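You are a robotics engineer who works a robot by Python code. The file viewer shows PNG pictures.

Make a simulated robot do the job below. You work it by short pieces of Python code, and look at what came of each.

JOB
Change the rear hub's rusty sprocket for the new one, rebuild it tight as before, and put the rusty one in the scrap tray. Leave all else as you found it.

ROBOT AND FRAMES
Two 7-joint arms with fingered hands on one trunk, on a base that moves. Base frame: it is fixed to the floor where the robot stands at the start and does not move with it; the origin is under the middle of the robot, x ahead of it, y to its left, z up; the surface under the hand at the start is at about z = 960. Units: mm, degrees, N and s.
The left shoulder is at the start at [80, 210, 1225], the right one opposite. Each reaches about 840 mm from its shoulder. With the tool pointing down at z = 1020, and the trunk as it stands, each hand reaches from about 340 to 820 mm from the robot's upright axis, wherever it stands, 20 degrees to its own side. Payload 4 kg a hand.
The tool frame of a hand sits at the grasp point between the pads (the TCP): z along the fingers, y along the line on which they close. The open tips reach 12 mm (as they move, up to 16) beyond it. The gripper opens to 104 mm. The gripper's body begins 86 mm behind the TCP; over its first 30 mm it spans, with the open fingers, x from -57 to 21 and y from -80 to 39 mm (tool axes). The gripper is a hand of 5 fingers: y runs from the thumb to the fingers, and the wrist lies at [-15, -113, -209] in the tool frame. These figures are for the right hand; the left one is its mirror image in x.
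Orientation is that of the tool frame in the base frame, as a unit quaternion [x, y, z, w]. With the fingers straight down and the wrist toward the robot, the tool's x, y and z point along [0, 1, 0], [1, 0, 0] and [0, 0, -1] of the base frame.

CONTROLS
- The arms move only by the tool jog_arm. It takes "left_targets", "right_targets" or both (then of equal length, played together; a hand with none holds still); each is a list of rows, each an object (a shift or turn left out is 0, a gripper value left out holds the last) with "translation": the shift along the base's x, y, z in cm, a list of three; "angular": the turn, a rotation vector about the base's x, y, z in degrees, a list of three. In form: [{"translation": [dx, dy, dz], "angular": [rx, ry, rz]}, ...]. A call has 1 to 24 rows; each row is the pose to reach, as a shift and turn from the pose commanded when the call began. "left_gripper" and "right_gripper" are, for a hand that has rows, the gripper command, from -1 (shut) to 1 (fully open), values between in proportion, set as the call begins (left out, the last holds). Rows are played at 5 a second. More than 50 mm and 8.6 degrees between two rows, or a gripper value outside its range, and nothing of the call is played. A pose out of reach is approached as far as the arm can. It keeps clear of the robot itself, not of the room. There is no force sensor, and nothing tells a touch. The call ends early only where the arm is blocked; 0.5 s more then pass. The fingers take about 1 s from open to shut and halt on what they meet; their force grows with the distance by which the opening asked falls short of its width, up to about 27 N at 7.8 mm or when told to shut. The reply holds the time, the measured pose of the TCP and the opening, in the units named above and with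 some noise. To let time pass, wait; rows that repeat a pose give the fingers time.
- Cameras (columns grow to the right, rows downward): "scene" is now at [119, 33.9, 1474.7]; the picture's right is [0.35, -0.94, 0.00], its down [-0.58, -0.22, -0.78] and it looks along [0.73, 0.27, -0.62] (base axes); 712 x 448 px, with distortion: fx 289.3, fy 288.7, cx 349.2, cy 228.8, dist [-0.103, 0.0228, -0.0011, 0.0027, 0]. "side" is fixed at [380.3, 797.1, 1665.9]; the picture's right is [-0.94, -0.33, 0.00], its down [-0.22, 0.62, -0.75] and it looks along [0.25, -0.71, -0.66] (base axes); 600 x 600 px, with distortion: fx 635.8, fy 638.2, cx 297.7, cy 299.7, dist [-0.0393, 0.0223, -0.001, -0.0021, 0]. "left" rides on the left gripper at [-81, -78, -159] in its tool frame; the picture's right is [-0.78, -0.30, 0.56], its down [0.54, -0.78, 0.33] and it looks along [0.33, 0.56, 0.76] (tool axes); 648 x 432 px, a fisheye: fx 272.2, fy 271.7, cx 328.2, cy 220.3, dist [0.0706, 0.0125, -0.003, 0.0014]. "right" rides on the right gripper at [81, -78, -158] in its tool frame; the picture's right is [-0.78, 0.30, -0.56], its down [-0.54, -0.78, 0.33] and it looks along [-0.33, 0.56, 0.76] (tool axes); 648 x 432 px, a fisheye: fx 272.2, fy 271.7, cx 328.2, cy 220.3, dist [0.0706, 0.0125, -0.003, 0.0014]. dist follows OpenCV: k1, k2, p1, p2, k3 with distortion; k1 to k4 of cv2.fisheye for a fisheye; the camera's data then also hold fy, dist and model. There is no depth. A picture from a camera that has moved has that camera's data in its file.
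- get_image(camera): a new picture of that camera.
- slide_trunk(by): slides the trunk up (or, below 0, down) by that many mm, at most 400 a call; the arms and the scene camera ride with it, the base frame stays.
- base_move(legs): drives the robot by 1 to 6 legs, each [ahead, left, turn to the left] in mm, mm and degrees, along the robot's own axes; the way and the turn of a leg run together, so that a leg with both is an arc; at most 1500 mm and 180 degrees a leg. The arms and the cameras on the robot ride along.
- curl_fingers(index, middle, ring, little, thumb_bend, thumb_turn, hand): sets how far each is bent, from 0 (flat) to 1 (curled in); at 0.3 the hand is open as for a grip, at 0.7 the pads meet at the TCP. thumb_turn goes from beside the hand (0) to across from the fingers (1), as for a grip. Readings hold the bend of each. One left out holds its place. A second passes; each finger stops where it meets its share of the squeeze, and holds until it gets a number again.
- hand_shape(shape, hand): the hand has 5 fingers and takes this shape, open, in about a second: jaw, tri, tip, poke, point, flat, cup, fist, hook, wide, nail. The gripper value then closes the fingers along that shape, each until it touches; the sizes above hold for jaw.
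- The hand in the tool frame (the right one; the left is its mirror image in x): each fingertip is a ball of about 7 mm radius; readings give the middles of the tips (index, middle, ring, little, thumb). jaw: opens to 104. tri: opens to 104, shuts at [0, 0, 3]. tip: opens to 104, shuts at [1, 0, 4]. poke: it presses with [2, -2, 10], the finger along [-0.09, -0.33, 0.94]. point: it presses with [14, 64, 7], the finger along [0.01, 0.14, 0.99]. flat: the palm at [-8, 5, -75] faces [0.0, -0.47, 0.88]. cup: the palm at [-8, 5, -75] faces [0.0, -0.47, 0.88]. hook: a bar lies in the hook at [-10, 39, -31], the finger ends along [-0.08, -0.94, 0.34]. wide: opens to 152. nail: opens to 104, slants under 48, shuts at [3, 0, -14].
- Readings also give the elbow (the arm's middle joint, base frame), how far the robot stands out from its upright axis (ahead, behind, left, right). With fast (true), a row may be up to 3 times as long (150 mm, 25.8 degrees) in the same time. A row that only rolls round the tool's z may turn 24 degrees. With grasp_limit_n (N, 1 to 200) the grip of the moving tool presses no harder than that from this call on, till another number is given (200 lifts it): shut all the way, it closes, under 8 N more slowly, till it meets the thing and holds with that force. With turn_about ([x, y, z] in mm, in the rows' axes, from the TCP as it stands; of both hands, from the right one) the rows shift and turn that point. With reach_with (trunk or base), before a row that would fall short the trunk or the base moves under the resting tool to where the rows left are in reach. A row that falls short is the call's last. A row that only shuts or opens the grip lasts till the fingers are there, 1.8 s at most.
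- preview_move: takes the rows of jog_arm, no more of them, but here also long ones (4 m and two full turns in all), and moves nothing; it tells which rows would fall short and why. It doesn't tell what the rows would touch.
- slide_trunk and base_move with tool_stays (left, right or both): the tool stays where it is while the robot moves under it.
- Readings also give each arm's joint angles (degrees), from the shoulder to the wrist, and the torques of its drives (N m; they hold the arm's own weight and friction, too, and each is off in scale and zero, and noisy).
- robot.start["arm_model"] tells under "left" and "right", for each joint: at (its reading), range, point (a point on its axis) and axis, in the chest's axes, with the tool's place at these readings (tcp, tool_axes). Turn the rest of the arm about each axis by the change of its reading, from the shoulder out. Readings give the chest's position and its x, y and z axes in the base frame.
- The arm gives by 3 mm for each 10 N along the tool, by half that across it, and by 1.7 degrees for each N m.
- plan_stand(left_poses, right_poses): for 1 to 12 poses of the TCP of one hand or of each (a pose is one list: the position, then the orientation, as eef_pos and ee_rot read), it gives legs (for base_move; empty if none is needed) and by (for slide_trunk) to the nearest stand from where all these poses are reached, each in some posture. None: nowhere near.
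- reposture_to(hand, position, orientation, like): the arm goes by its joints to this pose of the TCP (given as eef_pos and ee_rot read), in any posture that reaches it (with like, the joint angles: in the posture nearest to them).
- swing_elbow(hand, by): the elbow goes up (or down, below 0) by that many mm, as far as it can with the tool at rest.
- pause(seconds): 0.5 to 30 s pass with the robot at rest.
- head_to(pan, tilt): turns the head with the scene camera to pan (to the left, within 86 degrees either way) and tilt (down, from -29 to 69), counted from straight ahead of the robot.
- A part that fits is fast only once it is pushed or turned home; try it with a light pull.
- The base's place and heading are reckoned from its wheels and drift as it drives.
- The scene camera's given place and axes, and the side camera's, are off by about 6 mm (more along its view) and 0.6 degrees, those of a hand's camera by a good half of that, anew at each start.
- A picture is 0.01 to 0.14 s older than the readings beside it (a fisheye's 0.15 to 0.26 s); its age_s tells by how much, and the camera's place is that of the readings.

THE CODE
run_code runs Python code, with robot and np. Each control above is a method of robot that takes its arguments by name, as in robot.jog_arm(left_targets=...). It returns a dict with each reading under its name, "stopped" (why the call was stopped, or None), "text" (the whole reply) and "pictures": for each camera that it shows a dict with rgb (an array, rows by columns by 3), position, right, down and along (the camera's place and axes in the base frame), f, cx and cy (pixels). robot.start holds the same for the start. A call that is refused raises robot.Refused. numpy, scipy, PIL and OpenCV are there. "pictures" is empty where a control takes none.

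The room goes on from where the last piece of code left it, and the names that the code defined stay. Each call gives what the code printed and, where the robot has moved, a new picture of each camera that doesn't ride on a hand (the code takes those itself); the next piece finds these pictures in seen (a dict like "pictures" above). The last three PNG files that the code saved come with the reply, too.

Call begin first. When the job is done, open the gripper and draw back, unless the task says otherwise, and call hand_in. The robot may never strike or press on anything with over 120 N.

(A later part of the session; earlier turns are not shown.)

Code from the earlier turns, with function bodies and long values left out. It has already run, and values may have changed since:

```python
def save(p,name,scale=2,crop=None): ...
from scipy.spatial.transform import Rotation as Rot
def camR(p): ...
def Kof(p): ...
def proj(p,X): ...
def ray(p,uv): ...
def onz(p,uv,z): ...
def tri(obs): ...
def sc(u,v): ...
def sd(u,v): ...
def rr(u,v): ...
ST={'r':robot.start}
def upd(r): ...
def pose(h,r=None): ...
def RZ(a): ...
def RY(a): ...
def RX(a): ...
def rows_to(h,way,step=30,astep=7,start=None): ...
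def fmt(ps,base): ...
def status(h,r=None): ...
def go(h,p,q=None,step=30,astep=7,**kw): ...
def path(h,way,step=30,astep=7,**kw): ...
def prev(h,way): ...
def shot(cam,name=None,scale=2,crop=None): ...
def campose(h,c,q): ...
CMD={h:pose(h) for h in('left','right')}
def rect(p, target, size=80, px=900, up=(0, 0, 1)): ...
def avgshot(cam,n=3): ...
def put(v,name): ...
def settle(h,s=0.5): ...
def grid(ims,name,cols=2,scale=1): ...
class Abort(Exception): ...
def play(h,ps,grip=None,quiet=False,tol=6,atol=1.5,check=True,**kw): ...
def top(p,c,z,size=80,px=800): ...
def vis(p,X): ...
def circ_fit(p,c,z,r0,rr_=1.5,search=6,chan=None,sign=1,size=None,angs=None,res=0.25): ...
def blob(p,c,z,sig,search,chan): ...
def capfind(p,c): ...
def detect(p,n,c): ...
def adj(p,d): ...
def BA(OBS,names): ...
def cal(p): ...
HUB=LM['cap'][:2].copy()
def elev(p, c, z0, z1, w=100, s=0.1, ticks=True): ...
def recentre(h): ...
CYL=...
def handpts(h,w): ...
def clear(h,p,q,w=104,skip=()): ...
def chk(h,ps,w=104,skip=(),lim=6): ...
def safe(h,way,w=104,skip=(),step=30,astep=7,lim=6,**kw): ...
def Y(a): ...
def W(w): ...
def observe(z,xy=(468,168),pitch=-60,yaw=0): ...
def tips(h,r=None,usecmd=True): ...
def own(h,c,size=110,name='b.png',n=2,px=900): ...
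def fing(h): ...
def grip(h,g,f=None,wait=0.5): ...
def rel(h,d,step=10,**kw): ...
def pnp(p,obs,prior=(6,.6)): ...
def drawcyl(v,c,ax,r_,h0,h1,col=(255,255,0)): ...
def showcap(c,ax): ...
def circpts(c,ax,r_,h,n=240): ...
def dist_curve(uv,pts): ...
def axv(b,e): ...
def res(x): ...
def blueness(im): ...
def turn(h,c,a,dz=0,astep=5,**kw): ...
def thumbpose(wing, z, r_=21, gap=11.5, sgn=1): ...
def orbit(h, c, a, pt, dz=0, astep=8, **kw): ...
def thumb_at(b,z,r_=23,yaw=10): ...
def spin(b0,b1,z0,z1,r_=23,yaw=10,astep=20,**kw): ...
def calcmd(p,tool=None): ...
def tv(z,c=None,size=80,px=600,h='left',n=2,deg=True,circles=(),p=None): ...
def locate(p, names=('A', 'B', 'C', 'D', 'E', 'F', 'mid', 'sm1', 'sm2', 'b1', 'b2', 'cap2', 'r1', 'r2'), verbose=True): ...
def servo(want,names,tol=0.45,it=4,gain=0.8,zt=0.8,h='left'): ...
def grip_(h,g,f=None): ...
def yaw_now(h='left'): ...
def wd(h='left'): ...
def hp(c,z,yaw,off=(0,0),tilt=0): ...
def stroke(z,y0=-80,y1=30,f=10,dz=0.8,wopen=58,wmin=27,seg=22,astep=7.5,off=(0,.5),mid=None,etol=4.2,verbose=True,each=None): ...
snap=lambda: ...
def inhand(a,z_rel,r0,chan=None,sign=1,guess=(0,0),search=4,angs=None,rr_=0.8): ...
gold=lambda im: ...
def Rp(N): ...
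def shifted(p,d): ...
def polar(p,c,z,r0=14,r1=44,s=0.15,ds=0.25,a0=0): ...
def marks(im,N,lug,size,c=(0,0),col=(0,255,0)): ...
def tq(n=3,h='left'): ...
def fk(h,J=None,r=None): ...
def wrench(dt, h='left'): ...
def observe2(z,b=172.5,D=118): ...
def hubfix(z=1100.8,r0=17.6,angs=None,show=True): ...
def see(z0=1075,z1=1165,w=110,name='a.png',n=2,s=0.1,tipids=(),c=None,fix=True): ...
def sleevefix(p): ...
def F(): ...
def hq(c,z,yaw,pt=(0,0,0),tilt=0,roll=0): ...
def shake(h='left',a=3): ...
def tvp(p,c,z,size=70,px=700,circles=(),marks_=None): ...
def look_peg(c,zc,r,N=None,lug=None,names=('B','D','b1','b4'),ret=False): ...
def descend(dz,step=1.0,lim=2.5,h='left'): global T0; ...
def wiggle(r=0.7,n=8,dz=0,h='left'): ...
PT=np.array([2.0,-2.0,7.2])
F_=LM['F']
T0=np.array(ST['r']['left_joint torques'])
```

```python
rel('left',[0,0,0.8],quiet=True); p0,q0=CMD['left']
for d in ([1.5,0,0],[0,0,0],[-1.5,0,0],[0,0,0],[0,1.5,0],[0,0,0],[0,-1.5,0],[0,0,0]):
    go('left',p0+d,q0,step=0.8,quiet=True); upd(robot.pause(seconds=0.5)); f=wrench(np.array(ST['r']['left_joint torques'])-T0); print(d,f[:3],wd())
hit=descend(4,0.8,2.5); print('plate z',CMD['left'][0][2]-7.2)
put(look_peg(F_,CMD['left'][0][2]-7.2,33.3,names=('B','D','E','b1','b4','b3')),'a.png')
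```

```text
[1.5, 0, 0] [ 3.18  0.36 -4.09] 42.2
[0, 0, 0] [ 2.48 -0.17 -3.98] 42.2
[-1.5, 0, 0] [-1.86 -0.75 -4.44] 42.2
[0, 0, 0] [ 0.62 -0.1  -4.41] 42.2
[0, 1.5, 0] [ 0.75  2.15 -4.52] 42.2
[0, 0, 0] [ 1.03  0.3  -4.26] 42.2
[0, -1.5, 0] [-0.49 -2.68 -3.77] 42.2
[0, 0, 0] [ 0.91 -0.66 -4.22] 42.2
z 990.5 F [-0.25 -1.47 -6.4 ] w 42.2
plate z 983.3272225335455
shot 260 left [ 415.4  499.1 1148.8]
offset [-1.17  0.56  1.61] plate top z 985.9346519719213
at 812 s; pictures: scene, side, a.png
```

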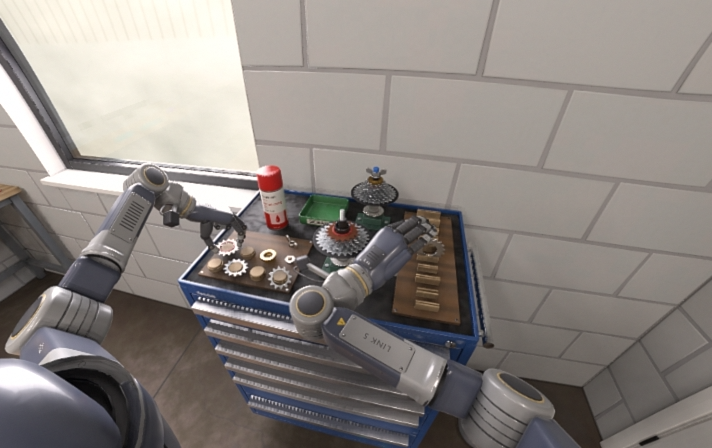

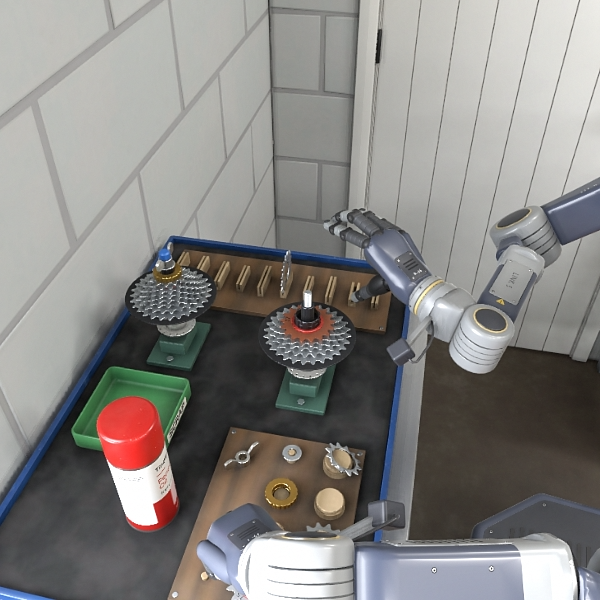

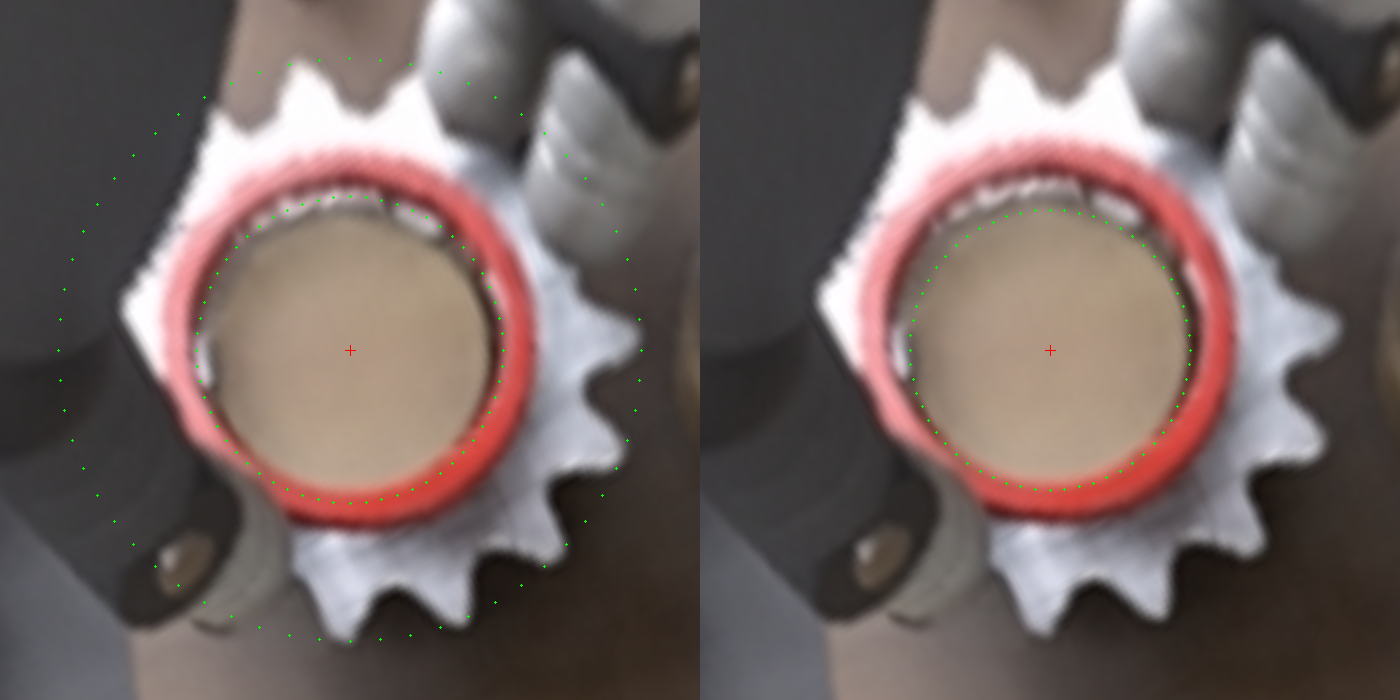

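```python
def cen(h='left',pt=None):
    p,q=CMD[h]; return p+q.apply(PT if pt is None else pt)
def tilt_to(b,deg,pt=None,h='left',**kw):
    # lower the side at bearing b by deg, about the held ring's centre
    pt=PT if pt is None else pt; c=cen(h,pt); ax=np.cross([0,0,1],axv(b,0)); q=Rot.from_rotvec(np.radians(deg)*ax)*CMD[h][1]
    go(h,c-q.apply(pt),q,astep=1.5,quiet=True,**kw)
def force(h='left',lab=''):
    upd(robot.pause(seconds=0.5)); f=wrench(np.array(ST['r'][h+'_joint torques'])-T0,h); print(lab,'c',cen(h),'F',f[:3],'w',ST['r'][h+'_width']); return f[:3]
rel('left',[0,0,4.5],step=1.5,quiet=True); tilt_to(153,4); rel('left',1.5*axv(153,0),quiet=True); upd(robot.pause(seconds=0.5)); T0=np.array(ST['r']['left_joint torques'])
hit=descend(6.4,0.8,1.8)
for k in range(4):
    rel('left',0.8*axv(333,0),quiet=True); f=force()
    if f@axv(333,0)>3.5: break
hit=descend(4,0.8,3.0); print(cen())
put(look_peg(F_,cen()[2],33.3,names=('B','D','E','b1','b4','b3')),'a.png')
```

```text
z 994.3 F [ 0.33  0.28 -0.03] w 42.2
z 993.5 F [ 0.04  0.25 -0.45] w 42.2
z 992.7 F [ 0.14  0.4  -0.29] w 42.2
z 991.9 F [-0.31  0.27 -0.7 ] w 42.2
z 991.1 F [-0.05  0.03 -0.89] w 42.2
z 990.3 F [ 0.76 -0.3  -4.04] w 42.2
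 c [530.23 516.91 983.  ] F [ 0.34 -1.8  -3.15] w 42.2
 c [530.94 516.55 983.  ] F [ 0.42 -1.76 -3.43] w 42.2
 c [531.66 516.18 983.  ] F [ 2.82 -0.59 -3.81] w 42.2
 c [532.37 515.82 983.  ] F [ 3.3  -1.28 -4.  ] w 42.1
z 989.5 F [ 1.88 -1.53 -6.13] w 42.1
[532.37 515.82 982.2 ]
shot 261 left [ 408.4  502.2 1141.9]
offset [-1.44  0.87  1.25] plate top z 984.451155734093
at 826 s; pictures: scene, side, a.png
```

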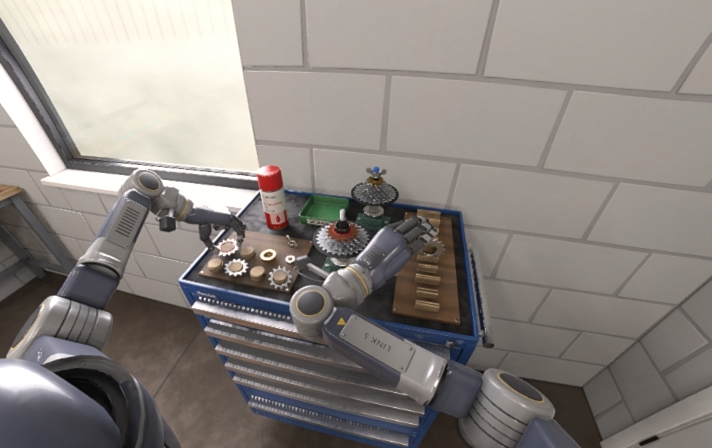

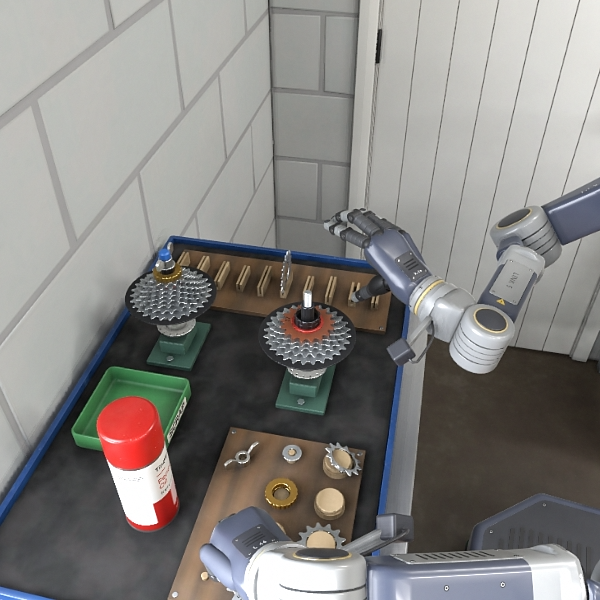

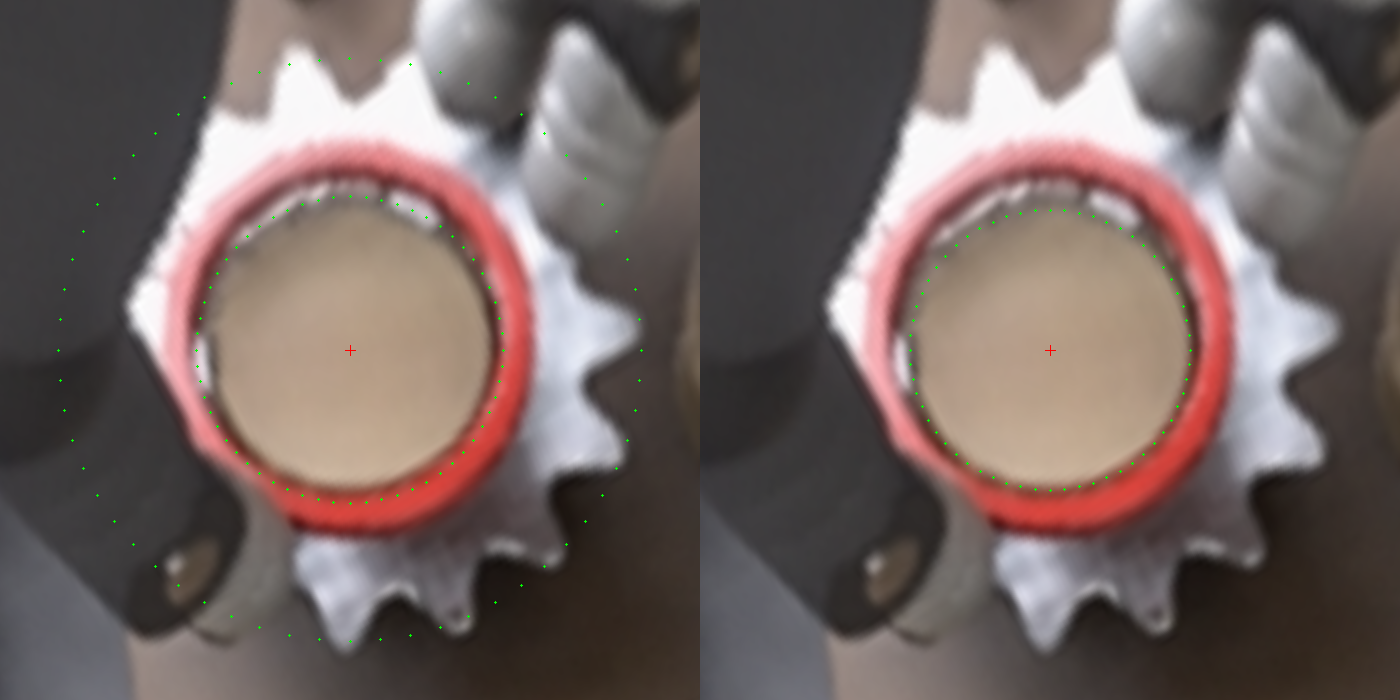

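```python
rel('left',np.r_[0.6*axv(153,0)[:2],1.2],quiet=True); force()
low=CMD['left'][1].inv().apply(cen()+18*axv(153,0)-CMD['left'][0])
for k in range(3):
    tilt_to(153,-1.4,pt=low); force()
hit=descend(3,0.6,3.0); print(cen())
put(look_peg(F_,cen()[2],33.3,names=('B','D','E','b1','b4','b3')),'a.png')
```

```text
c [531.83 516.09 983.4 ] F [ 1.54 -0.37 -4.47] w 42.1
 c [531.83 516.09 982.96] F [ 0.81 -1.3  -5.29] w 42.1
 c [531.81 516.1  982.52] F [ 2.18 -0.62 -5.68] w 42.1
 c [531.79 516.11 982.08] F [ 0.26 -0.4  -6.83] w 42.1
z 988.7 F [-0.88 -0.86 -6.86] w 42.1
[531.79 516.11 981.48]
shot 262 left [ 417.   497.3 1148.7]
offset [-1.12  0.13  2.64] plate top z 985.126509543637
at 831 s; pictures: scene, side, a.png
```

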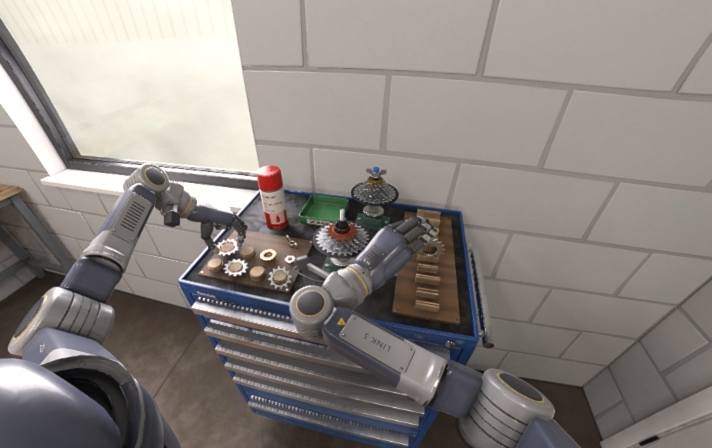

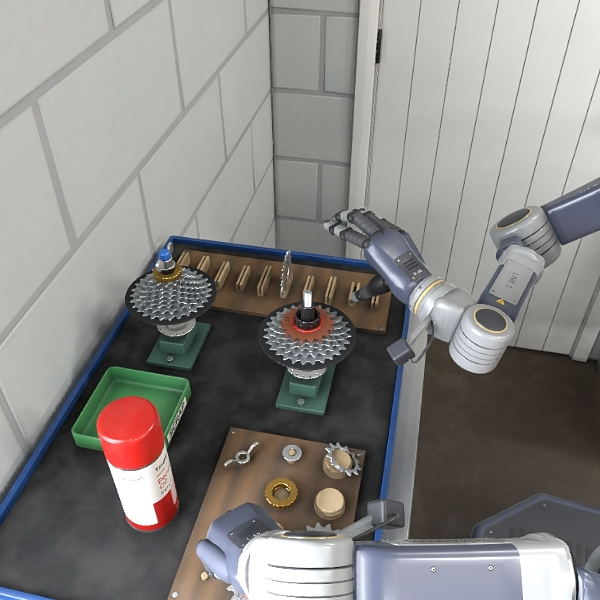

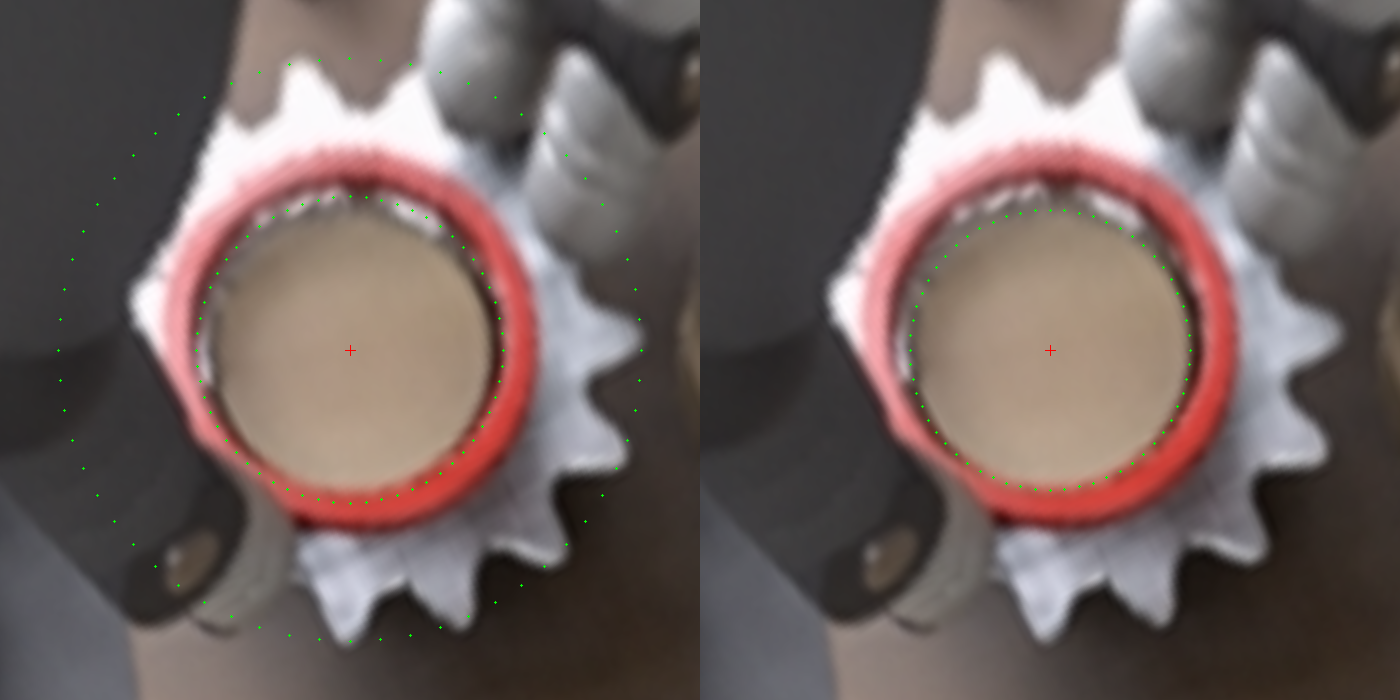

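```python
rel('left',[0,0,2.6],step=1,quiet=True); force(); S3PICK=CMD['left']
grip('left',-1,4); force()
grip('left',W(58),4); rel('left',[0,0,1],quiet=True); grip_('left',W(68),4)
rel('left',[0,0,25],step=6,quiet=True); upd(robot.pause(seconds=0.5))
a=avgshot('left',3); q_,t=locate(a,('B','D','E','b1','b4','b3'))
put(np.hstack([tvp(q_,F_,984.5,size=80,circles=(17.5,33.3)),rect(q_,np.r_[F_[:2],982],80,700)['rgb']]),'a.png')
CYL['s3']=(F_[0],F_[1],34,990)
```

```text
c [531.79 516.11 984.08] F [ 0.59 -0.11 -4.51] w 42.1
w 43.9 tips [[-7.9, 27.3, 4.6], [8.8, 30.4, 3.3], [24.8, -4.6, -63.7], [36.5, -5.3, -69.5], [-0.1, -30.1, 3.3]] bend [0.55, 0.53, 1.0, 1.0, 0.53, 1.0] tq [-0.21, 21.54, 4.43, 4.49, 0.75, 0.56, 0.0]
 c [531.79 516.11 984.08] F [ 0.67  0.25 -4.95] w 43.8
w 57.0 tips [[-8.8, 36.3, 4.5], [9.8, 36.3, 3.9], [25.3, -6.7, -56.0], [35.8, -7.0, -61.6], [0.1, -36.8, 3.0]] bend [0.48, 0.48, 0.95, 0.96, 0.48, 1.0] tq [0.15, 23.28, 5.75, 5.08, 1.01, 0.55, -0.01]
shot 263 left [ 418.5  497.8 1173.9]
tcp [ 532.11  513.89 1017.2 ] minus cmd [ 0.01  0.53 -0.11] rot [-0.1  -0.22  0.22] {'B': np.float64(0.3), 'D': np.float64(0.4), 'E': np.float64(0.2), 'b1': np.float64(0.6), 'b4': np.float64(0.4), 'b3': np.float64(4.6)}
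at 840 s; pictures: scene, side, a.png
```

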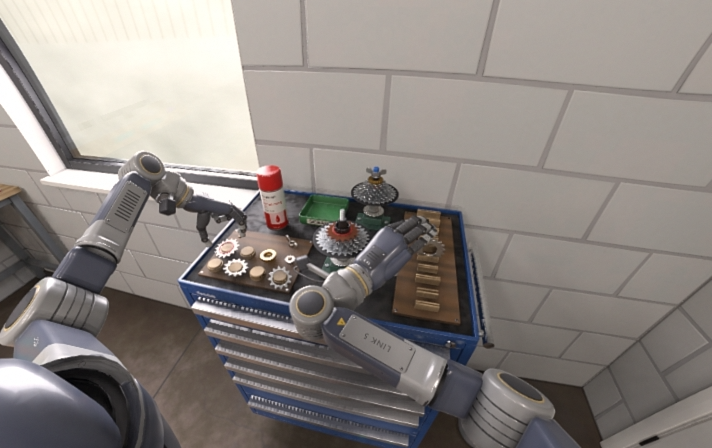

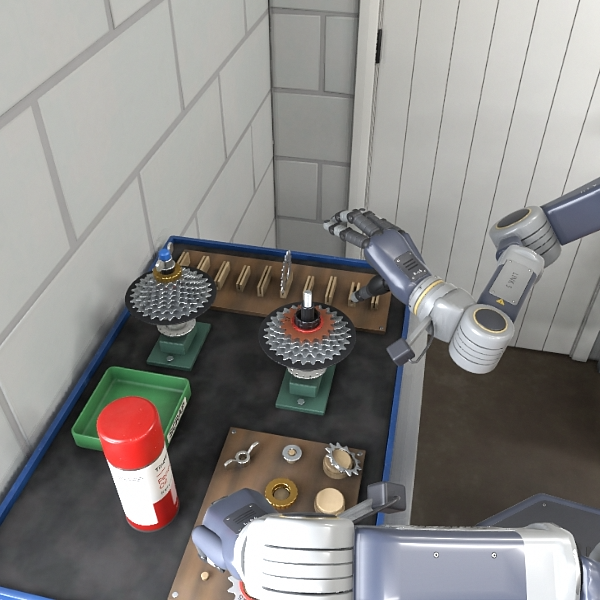

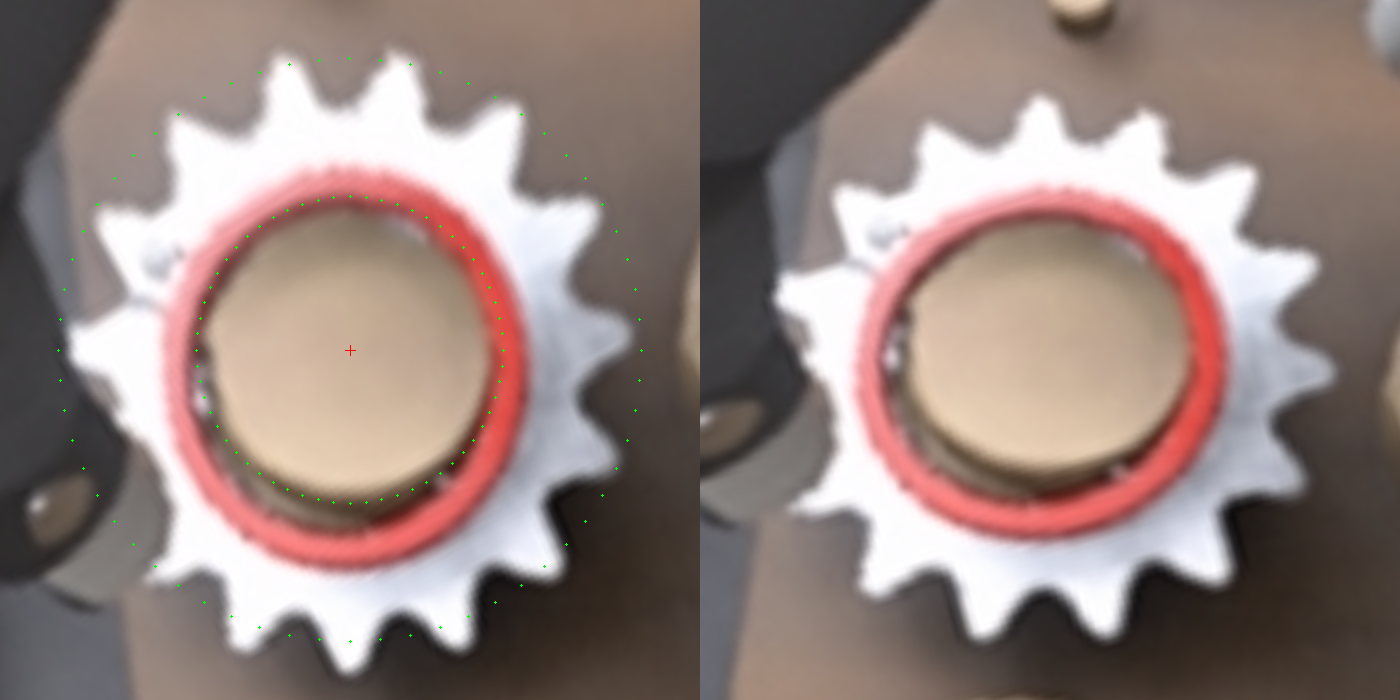

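```python
grip_('left',W(74),12)
OFF=(1.2,-1.6)
safe('left',[hp((520,440),1100,-37.5),hp((530,310),1165,-60),hp(HUB,1165,-93,OFF,0)],w=74,skip=['hub2'],quiet=True)
go('left',*hp(HUB,1102,-93,OFF,0),step=10,quiet=True)
go('left',*hp(HUB,1093.3,-93,OFF,0),step=2); upd(robot.pause(seconds=0.5)); fing('left'); T0=np.array(ST['r']['left_joint torques'])
ims=[see(1074,1106,100,None,tipids=(0,1,4))]
grip('left',-1,13); F(); ims.append(see(1074,1106,100,None,tipids=(0,1,4)))
for k in (2,1.5):
    rel('left',[0,0,k],step=1,quiet=True); upd(robot.pause(seconds=0.5)); fing('left'); F(); ims.append(see(1074,1106,100,None,n=2,tipids=(0,1,4)))
put(np.vstack(ims),'a.png')
```

```text
left t 848.2 pos [ 577.1  212.2 1091.7] err [ 0.42 -0.71 -1.6 ] aerr [0.   0.11 0.36] w 72.3 J [33.4, 87.6, -60.8, 47.7, 105.0, -101.2, -72.7] stopped None
w 72.3 tips [[-8.5, 44.0, 4.1], [9.2, 44.0, 3.3], [25.3, -6.7, -56.0], [35.8, -7.0, -61.6], [-0.1, -44.9, 3.0]] bend [0.42, 0.42, 0.95, 0.96, 0.42, 0.99] tq [0.04, 23.01, 5.72, 3.31, 1.06, 0.4, 0.02]
shot 264 right [ 458.2  231.7 1100.8]
w 53.3 tips [[-7.7, 32.3, 4.5], [9.0, 35.0, 3.8], [25.0, -5.7, -61.2], [36.8, -7.3, -66.7], [-0.2, -33.0, 2.9]] bend [0.51, 0.48, 0.99, 0.99, 0.51, 1.0] tq [-0.08, 18.06, 3.4, 2.4, 0.19, 0.17, -0.1]
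F [  0.02  -0.22 -10.07] M [-0.11  0.02 -0.04]
shot 265 right [ 457.7  231.7 1100.9]
w 50.4 tips [[-8.5, 30.8, 3.9], [9.0, 35.0, 3.8], [26.1, -4.0, -64.8], [37.7, -5.6, -70.7], [-0.2, -33.0, 2.9]] bend [0.51, 0.49, 1.0, 1.0, 0.51, 1.0] tq [-0.22, 21.13, 4.62, 3.27, 0.89, 0.36, -0.03]
F [-0.19 -0.69 -3.93] M [-0.05 -0.01 -0.02]
shot 266 right [ 458.   231.8 1100.9]
w 49.8 tips [[-8.5, 30.8, 3.9], [9.0, 35.0, 3.8], [26.1, -4.0, -64.8], [37.7, -5.6, -70.7], [-0.2, -33.0, 2.9]] bend [0.51, 0.49, 1.0, 1.0, 0.51, 1.0] tq [-0.54, 22.49, 5.65, 3.69, 1.3, 0.42, -0.02]
F [-0.31 -1.2  -0.59] M [-0.02 -0.02 -0.06]
shot 267 right [ 458.2  231.9 1100.8]
at 853 s; pictures: scene, side, a.png
```

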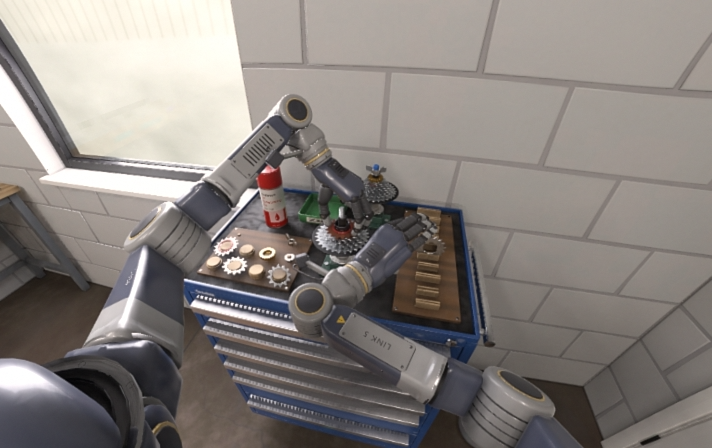

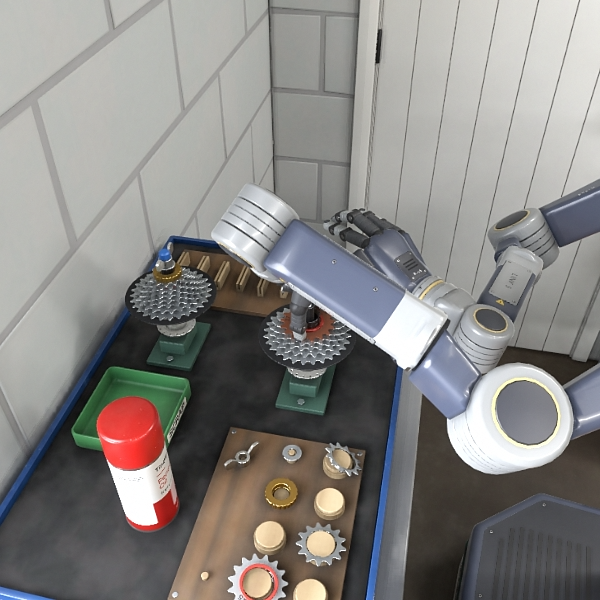

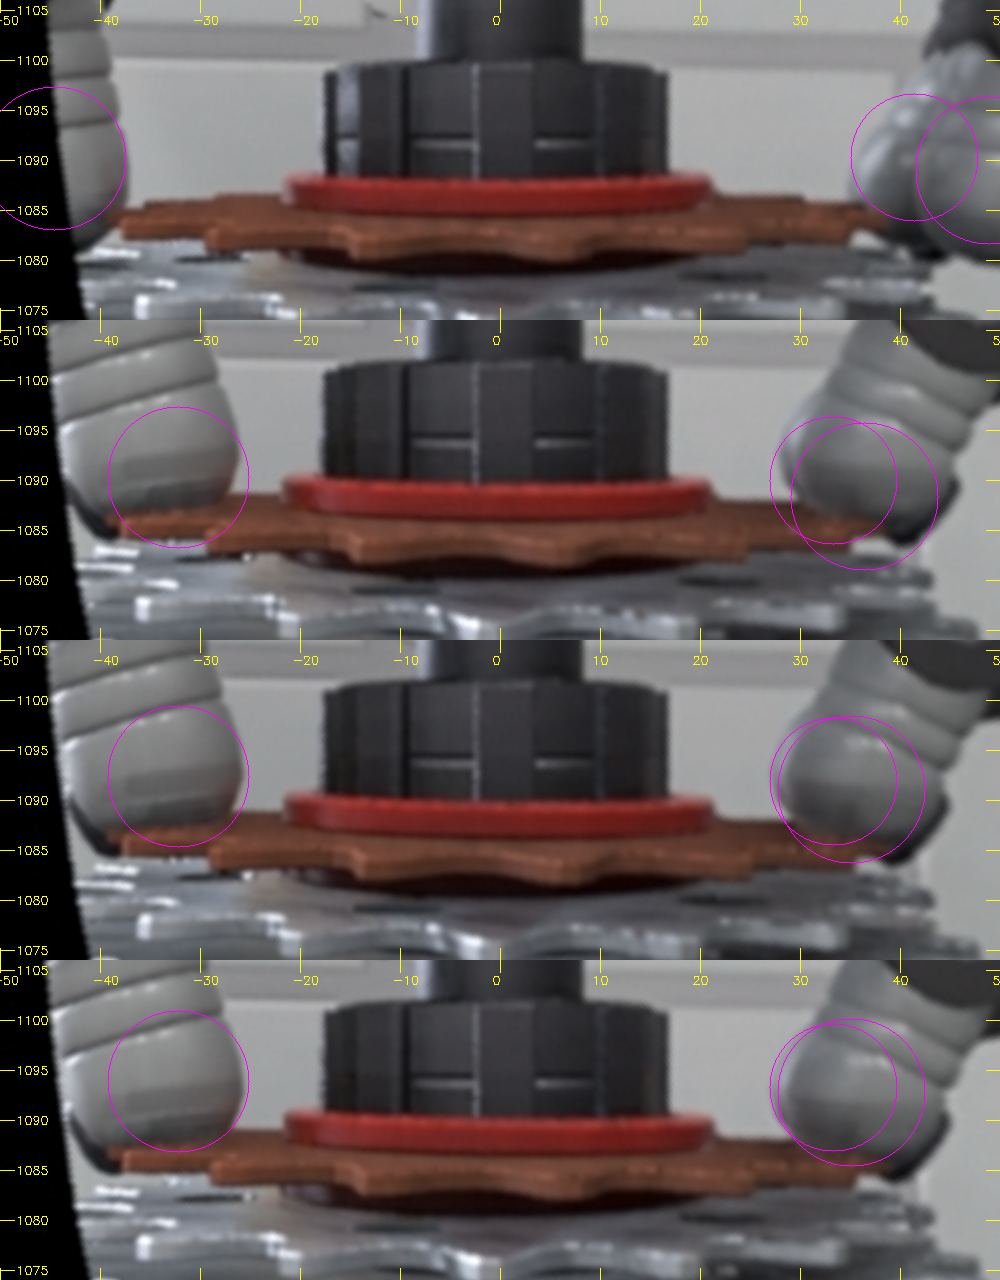

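```python
ims=[]
for k in (1.5,2):
    rel('left',[0,0,k],step=1,quiet=True); upd(robot.pause(seconds=0.5)); fing('left'); F(); ims.append(see(1076,1106,100,None,n=2,tipids=(0,1,4)))
put(np.vstack(ims),'a.png')
put(tv(CMD['left'][0][2]-9,size=100,px=900,circles=(21.5,37.3)),'b.png')
```

```text
w 49.8 tips [[-8.5, 30.8, 3.9], [8.2, 34.7, 4.3], [26.1, -4.0, -64.8], [37.7, -5.6, -70.7], [-0.2, -33.0, 2.9]] bend [0.51, 0.48, 1.0, 1.0, 0.51, 1.0] tq [0.12, 23.09, 5.75, 3.29, 1.05, 0.36, 0.0]
F [-0.05  0.22  0.17] M [-0.    0.   -0.03]
shot 268 right [ 458.2  231.7 1100.8]
w 49.8 tips [[-7.7, 32.0, 4.4], [9.4, 34.7, 4.5], [26.1, -4.0, -64.8], [37.7, -5.6, -70.7], [-0.2, -33.0, 2.9]] bend [0.51, 0.48, 1.0, 1.0, 0.51, 1.0] tq [0.02, 23.14, 6.12, 4.08, 1.53, -0.31, 0.14]
F [-3.59 -0.14  1.8 ] M [-0.   -0.02 -0.01]
shot 269 right [ 458.6  231.7 1100.6]
shot 270 left [ 499.   295.2 1257.7]
at 856 s; pictures: scene, side, a.png, b.png
```

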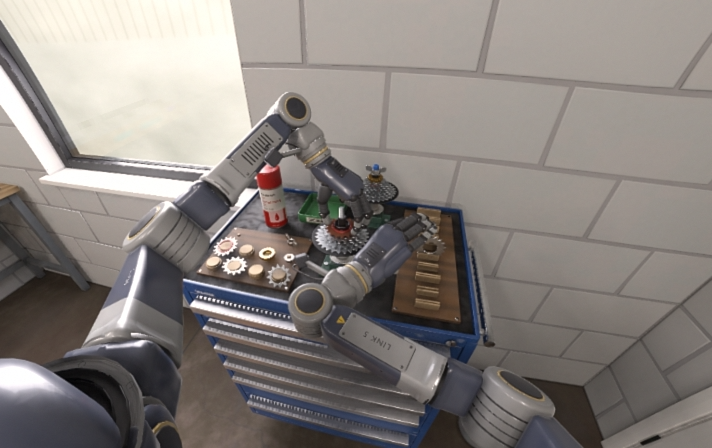

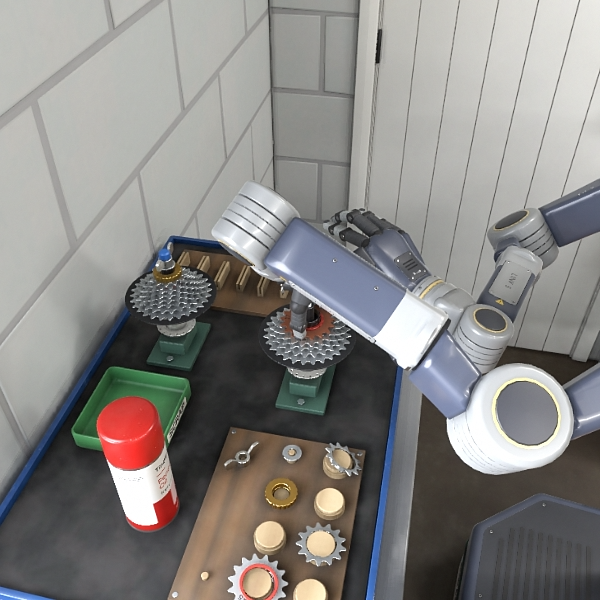

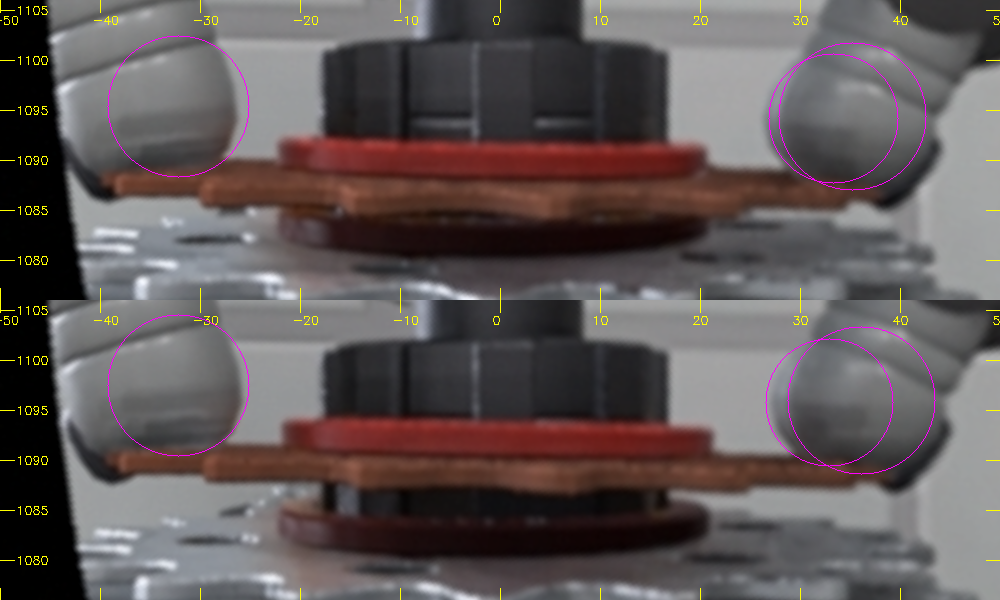

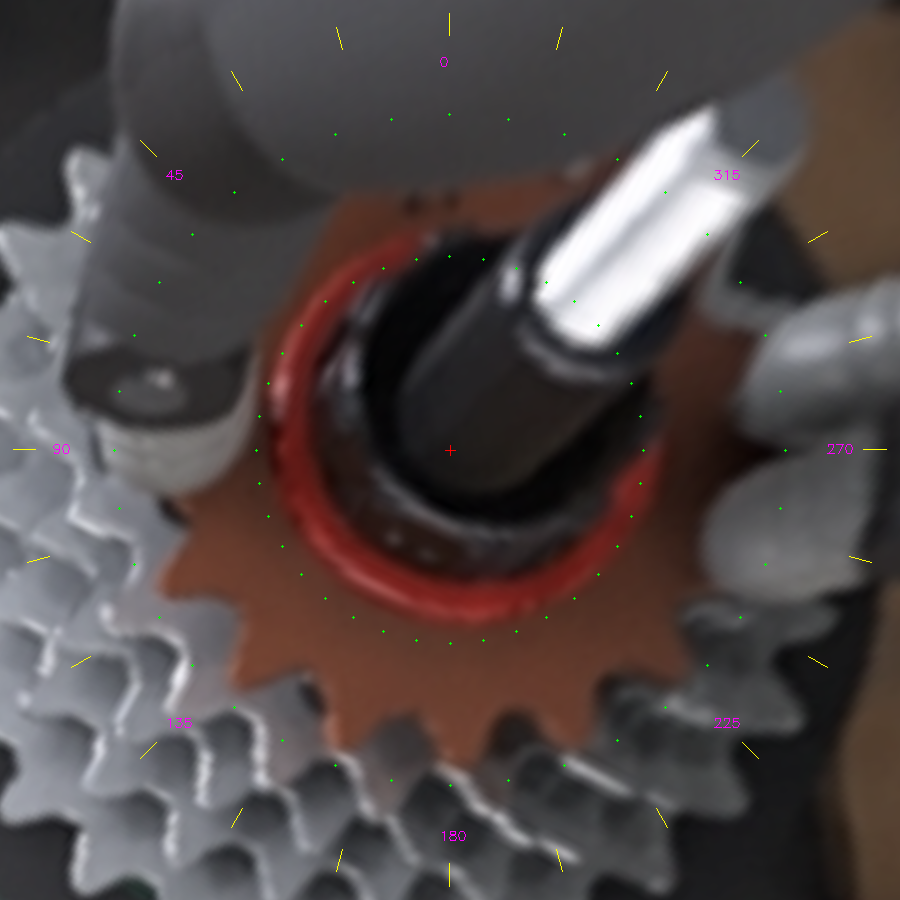

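```python
def lift_relief(dz,step=1.5,gain=0.15):
    f=F()[:3]
    for k in range(int(round(abs(dz)/step))):
        d=-gain*np.where(np.abs(f[:2])>1.2,f[:2],0)
        rel('left',[d[0],d[1],np.sign(dz)*step],quiet=True); upd(robot.pause(seconds=0.5))
        f=wrench(np.array(ST['r']['left_joint torques'])-T0)[:3]; print('p',CMD['left'][0],'F',f,'w',wd())
        if wd()<W0-4: raise Abort('slipped')
        if abs(f[2])>6: raise Abort('axial force')
W0=wd(); lift_relief(18)
ims=[see(1086,1118,100,None,n=2,tipids=(0,1,4))]
put(np.vstack(ims),'a.png')
put(tv(CMD['left'][0][2]-9,size=100,px=900,circles=(21.5,37.3)),'b.png')
```

```text
F [-3.59 -0.14  1.8 ] M [-0.   -0.02 -0.01]
p [ 577.22  212.91 1101.8 ] F [-1.29 -0.25  1.51] w 49.8
p [ 577.41  212.91 1103.3 ] F [-0.43 -0.84  1.65] w 49.8
p [ 577.41  212.91 1104.8 ] F [ 0.02 -0.26  4.17] w 49.6
p [ 577.41  212.91 1106.3 ] F [0.81 0.05 9.53] w 49.5
Traceback (most recent call last):
  File "code119", line 9, in <module>
    W0=wd(); lift_relief(18)
             ~~~~~~~~~~~^^^^
  File "code119", line 8, in lift_relief
    if abs(f[2])>6: raise Abort('axial force')
                    ^^^^^^^^^^^^^^^^^^^^^^^^^^
Abort: axial force
at 860 s; pictures: scene, side
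```

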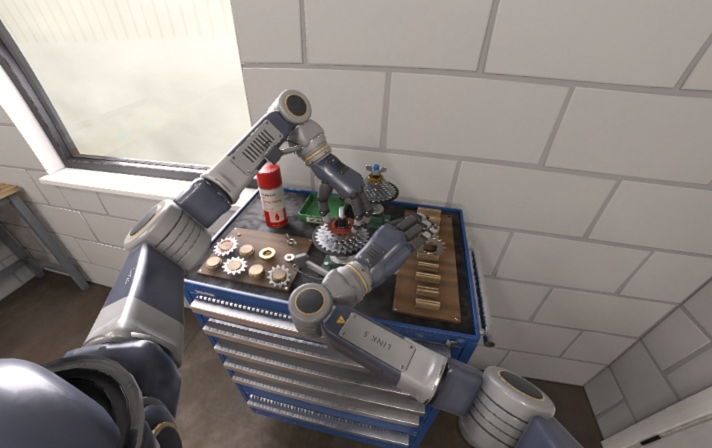

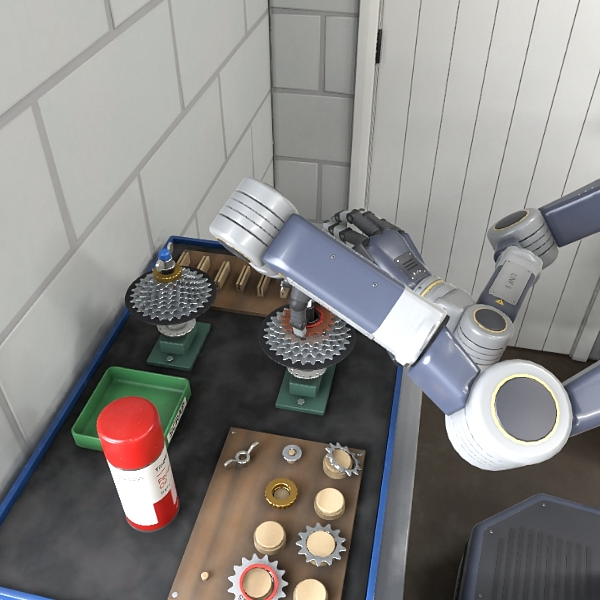

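```python
ims=[see(1078,1112,100,None,n=3,tipids=(0,1,4))]
put(np.vstack(ims),'a.png')
put(tv(1094.5,size=100,px=900,circles=(21.5,37.3)),'b.png')
```

```text
shot 271 right [ 458.6  232.  1100.7]
shot 272 left [ 499.8  295.  1263.5]
at 860 s; pictures: a.png, b.png
```

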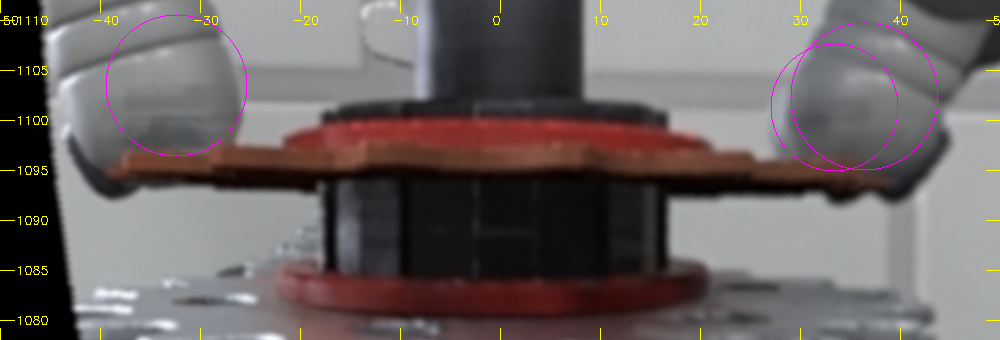

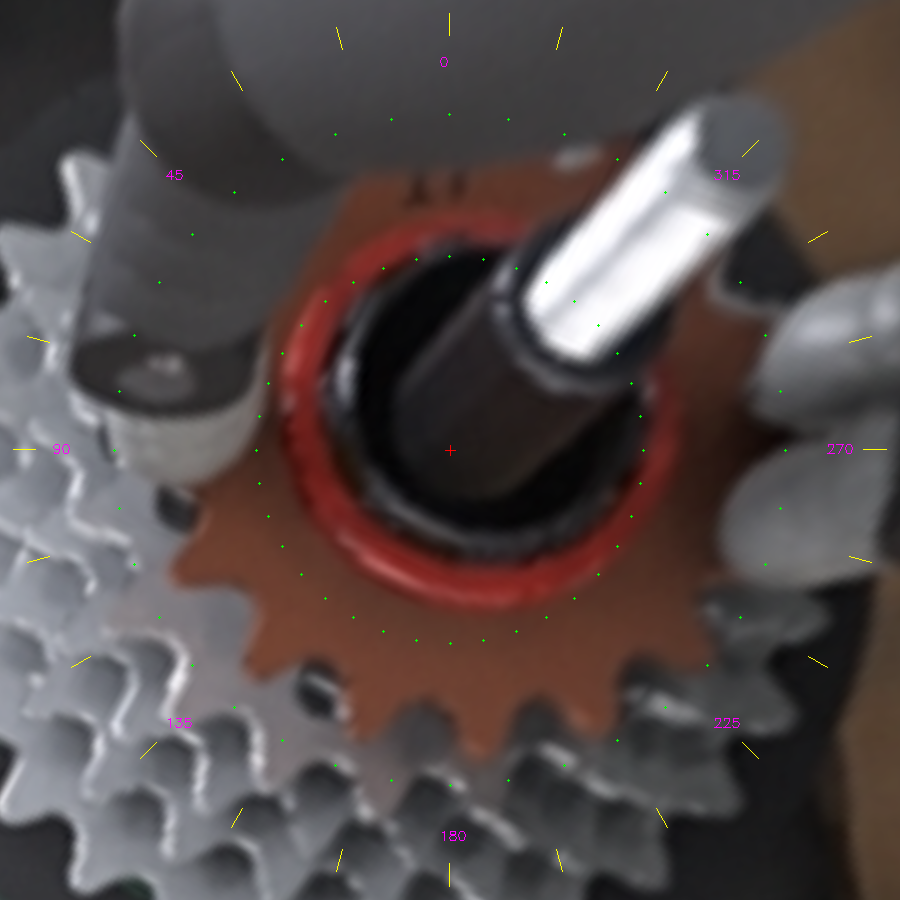

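```python
PT=np.array([1.2,-1.6,9.8])
rel('left',[0,0,-3.5],step=1.2,quiet=True); force(); ims=[see(1080,1110,100,None,n=2,tipids=(0,1,4))]
wiggle(0.5); force(); ims.append(see(1080,1110,100,None,n=2,tipids=(0,1,4)))
put(np.vstack(ims),'a.png')
```

```text
c [ 578.69  214.45 1093.  ] F [-0.95  0.7  -0.05] w 49.5
shot 273 right [ 458.5  231.4 1100.8]
wiggle z 1102.8 F [0.1  0.28 0.37] w 49.5
 c [ 578.69  214.45 1093.  ] F [-0.03  0.06  0.19] w 49.5
shot 274 right [ 458.4  231.5 1100.8]
at 864 s; pictures: scene, side, a.png
```

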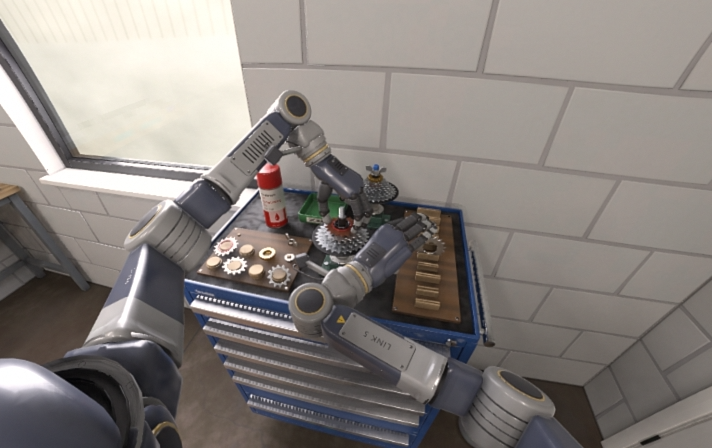

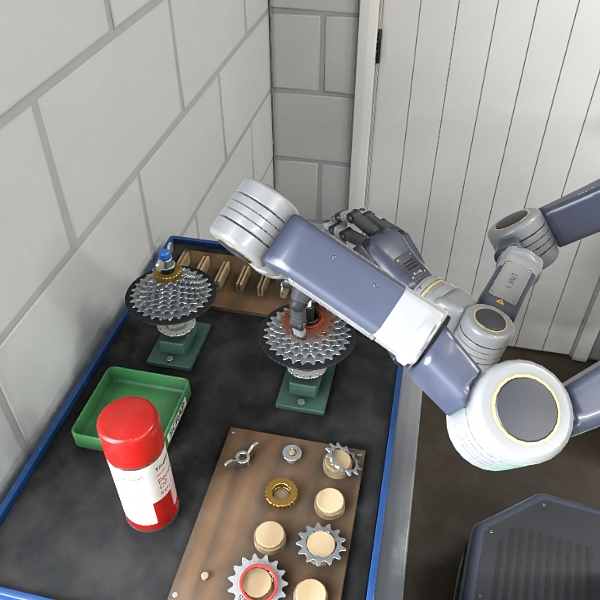

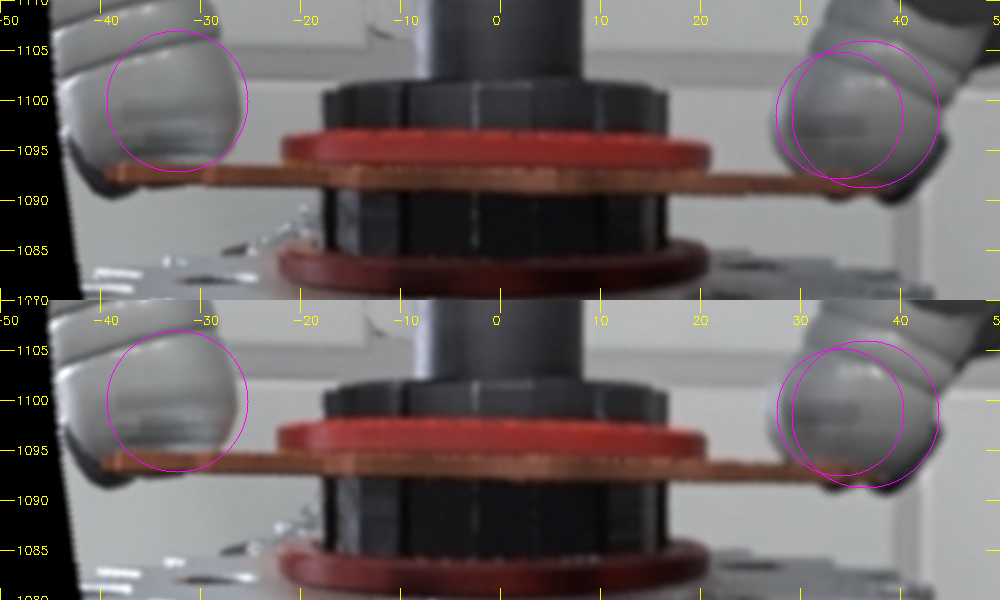

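```python
tilt_to(172,3.8); tilt_to(85,0.9); upd(robot.pause(seconds=0.5)); f=force()
ims=[see(1082,1112,100,None,n=2,tipids=(0,1,4))]
W0=wd()
try: lift_relief(13.5)
except Abort as e: print(e)
ims.append(see(1088,1118,100,None,n=2,tipids=(0,1,4)))
put(np.vstack(ims),'a.png')
```

```text
c [ 578.69  214.45 1093.  ] F [-1.87  0.34  0.45] w 49.5
shot 275 right [ 458.6  231.5 1100.8]
F [-1.87  0.34  0.45] M [ 0.01 -0.01  0.  ]
p [ 577.06  213.16 1104.23] F [-0.14  0.02  1.03] w 49.5
p [ 577.06  213.16 1105.73] F [-0.31 -0.76  1.4 ] w 49.5
p [ 577.06  213.16 1107.23] F [-0.14 -0.98  1.82] w 49.5
p [ 577.06  213.16 1108.73] F [-0.03 -1.3   1.87] w 49.5
p [ 577.06  213.35 1110.23] F [-0.6  -0.19  0.2 ] w 49.0
p [ 577.06  213.35 1111.73] F [0.54 0.42 0.19] w 49.0
p [ 577.06  213.35 1113.23] F [0.34 0.16 0.15] w 49.0
p [ 577.06  213.35 1114.73] F [0.47 0.05 0.09] w 49.0
p [ 577.06  213.35 1116.23] F [ 0.36 -0.02 -0.22] w 49.0
shot 276 right [ 458.4  231.6 1100.8]
at 876 s; pictures: scene, side, a.png
```

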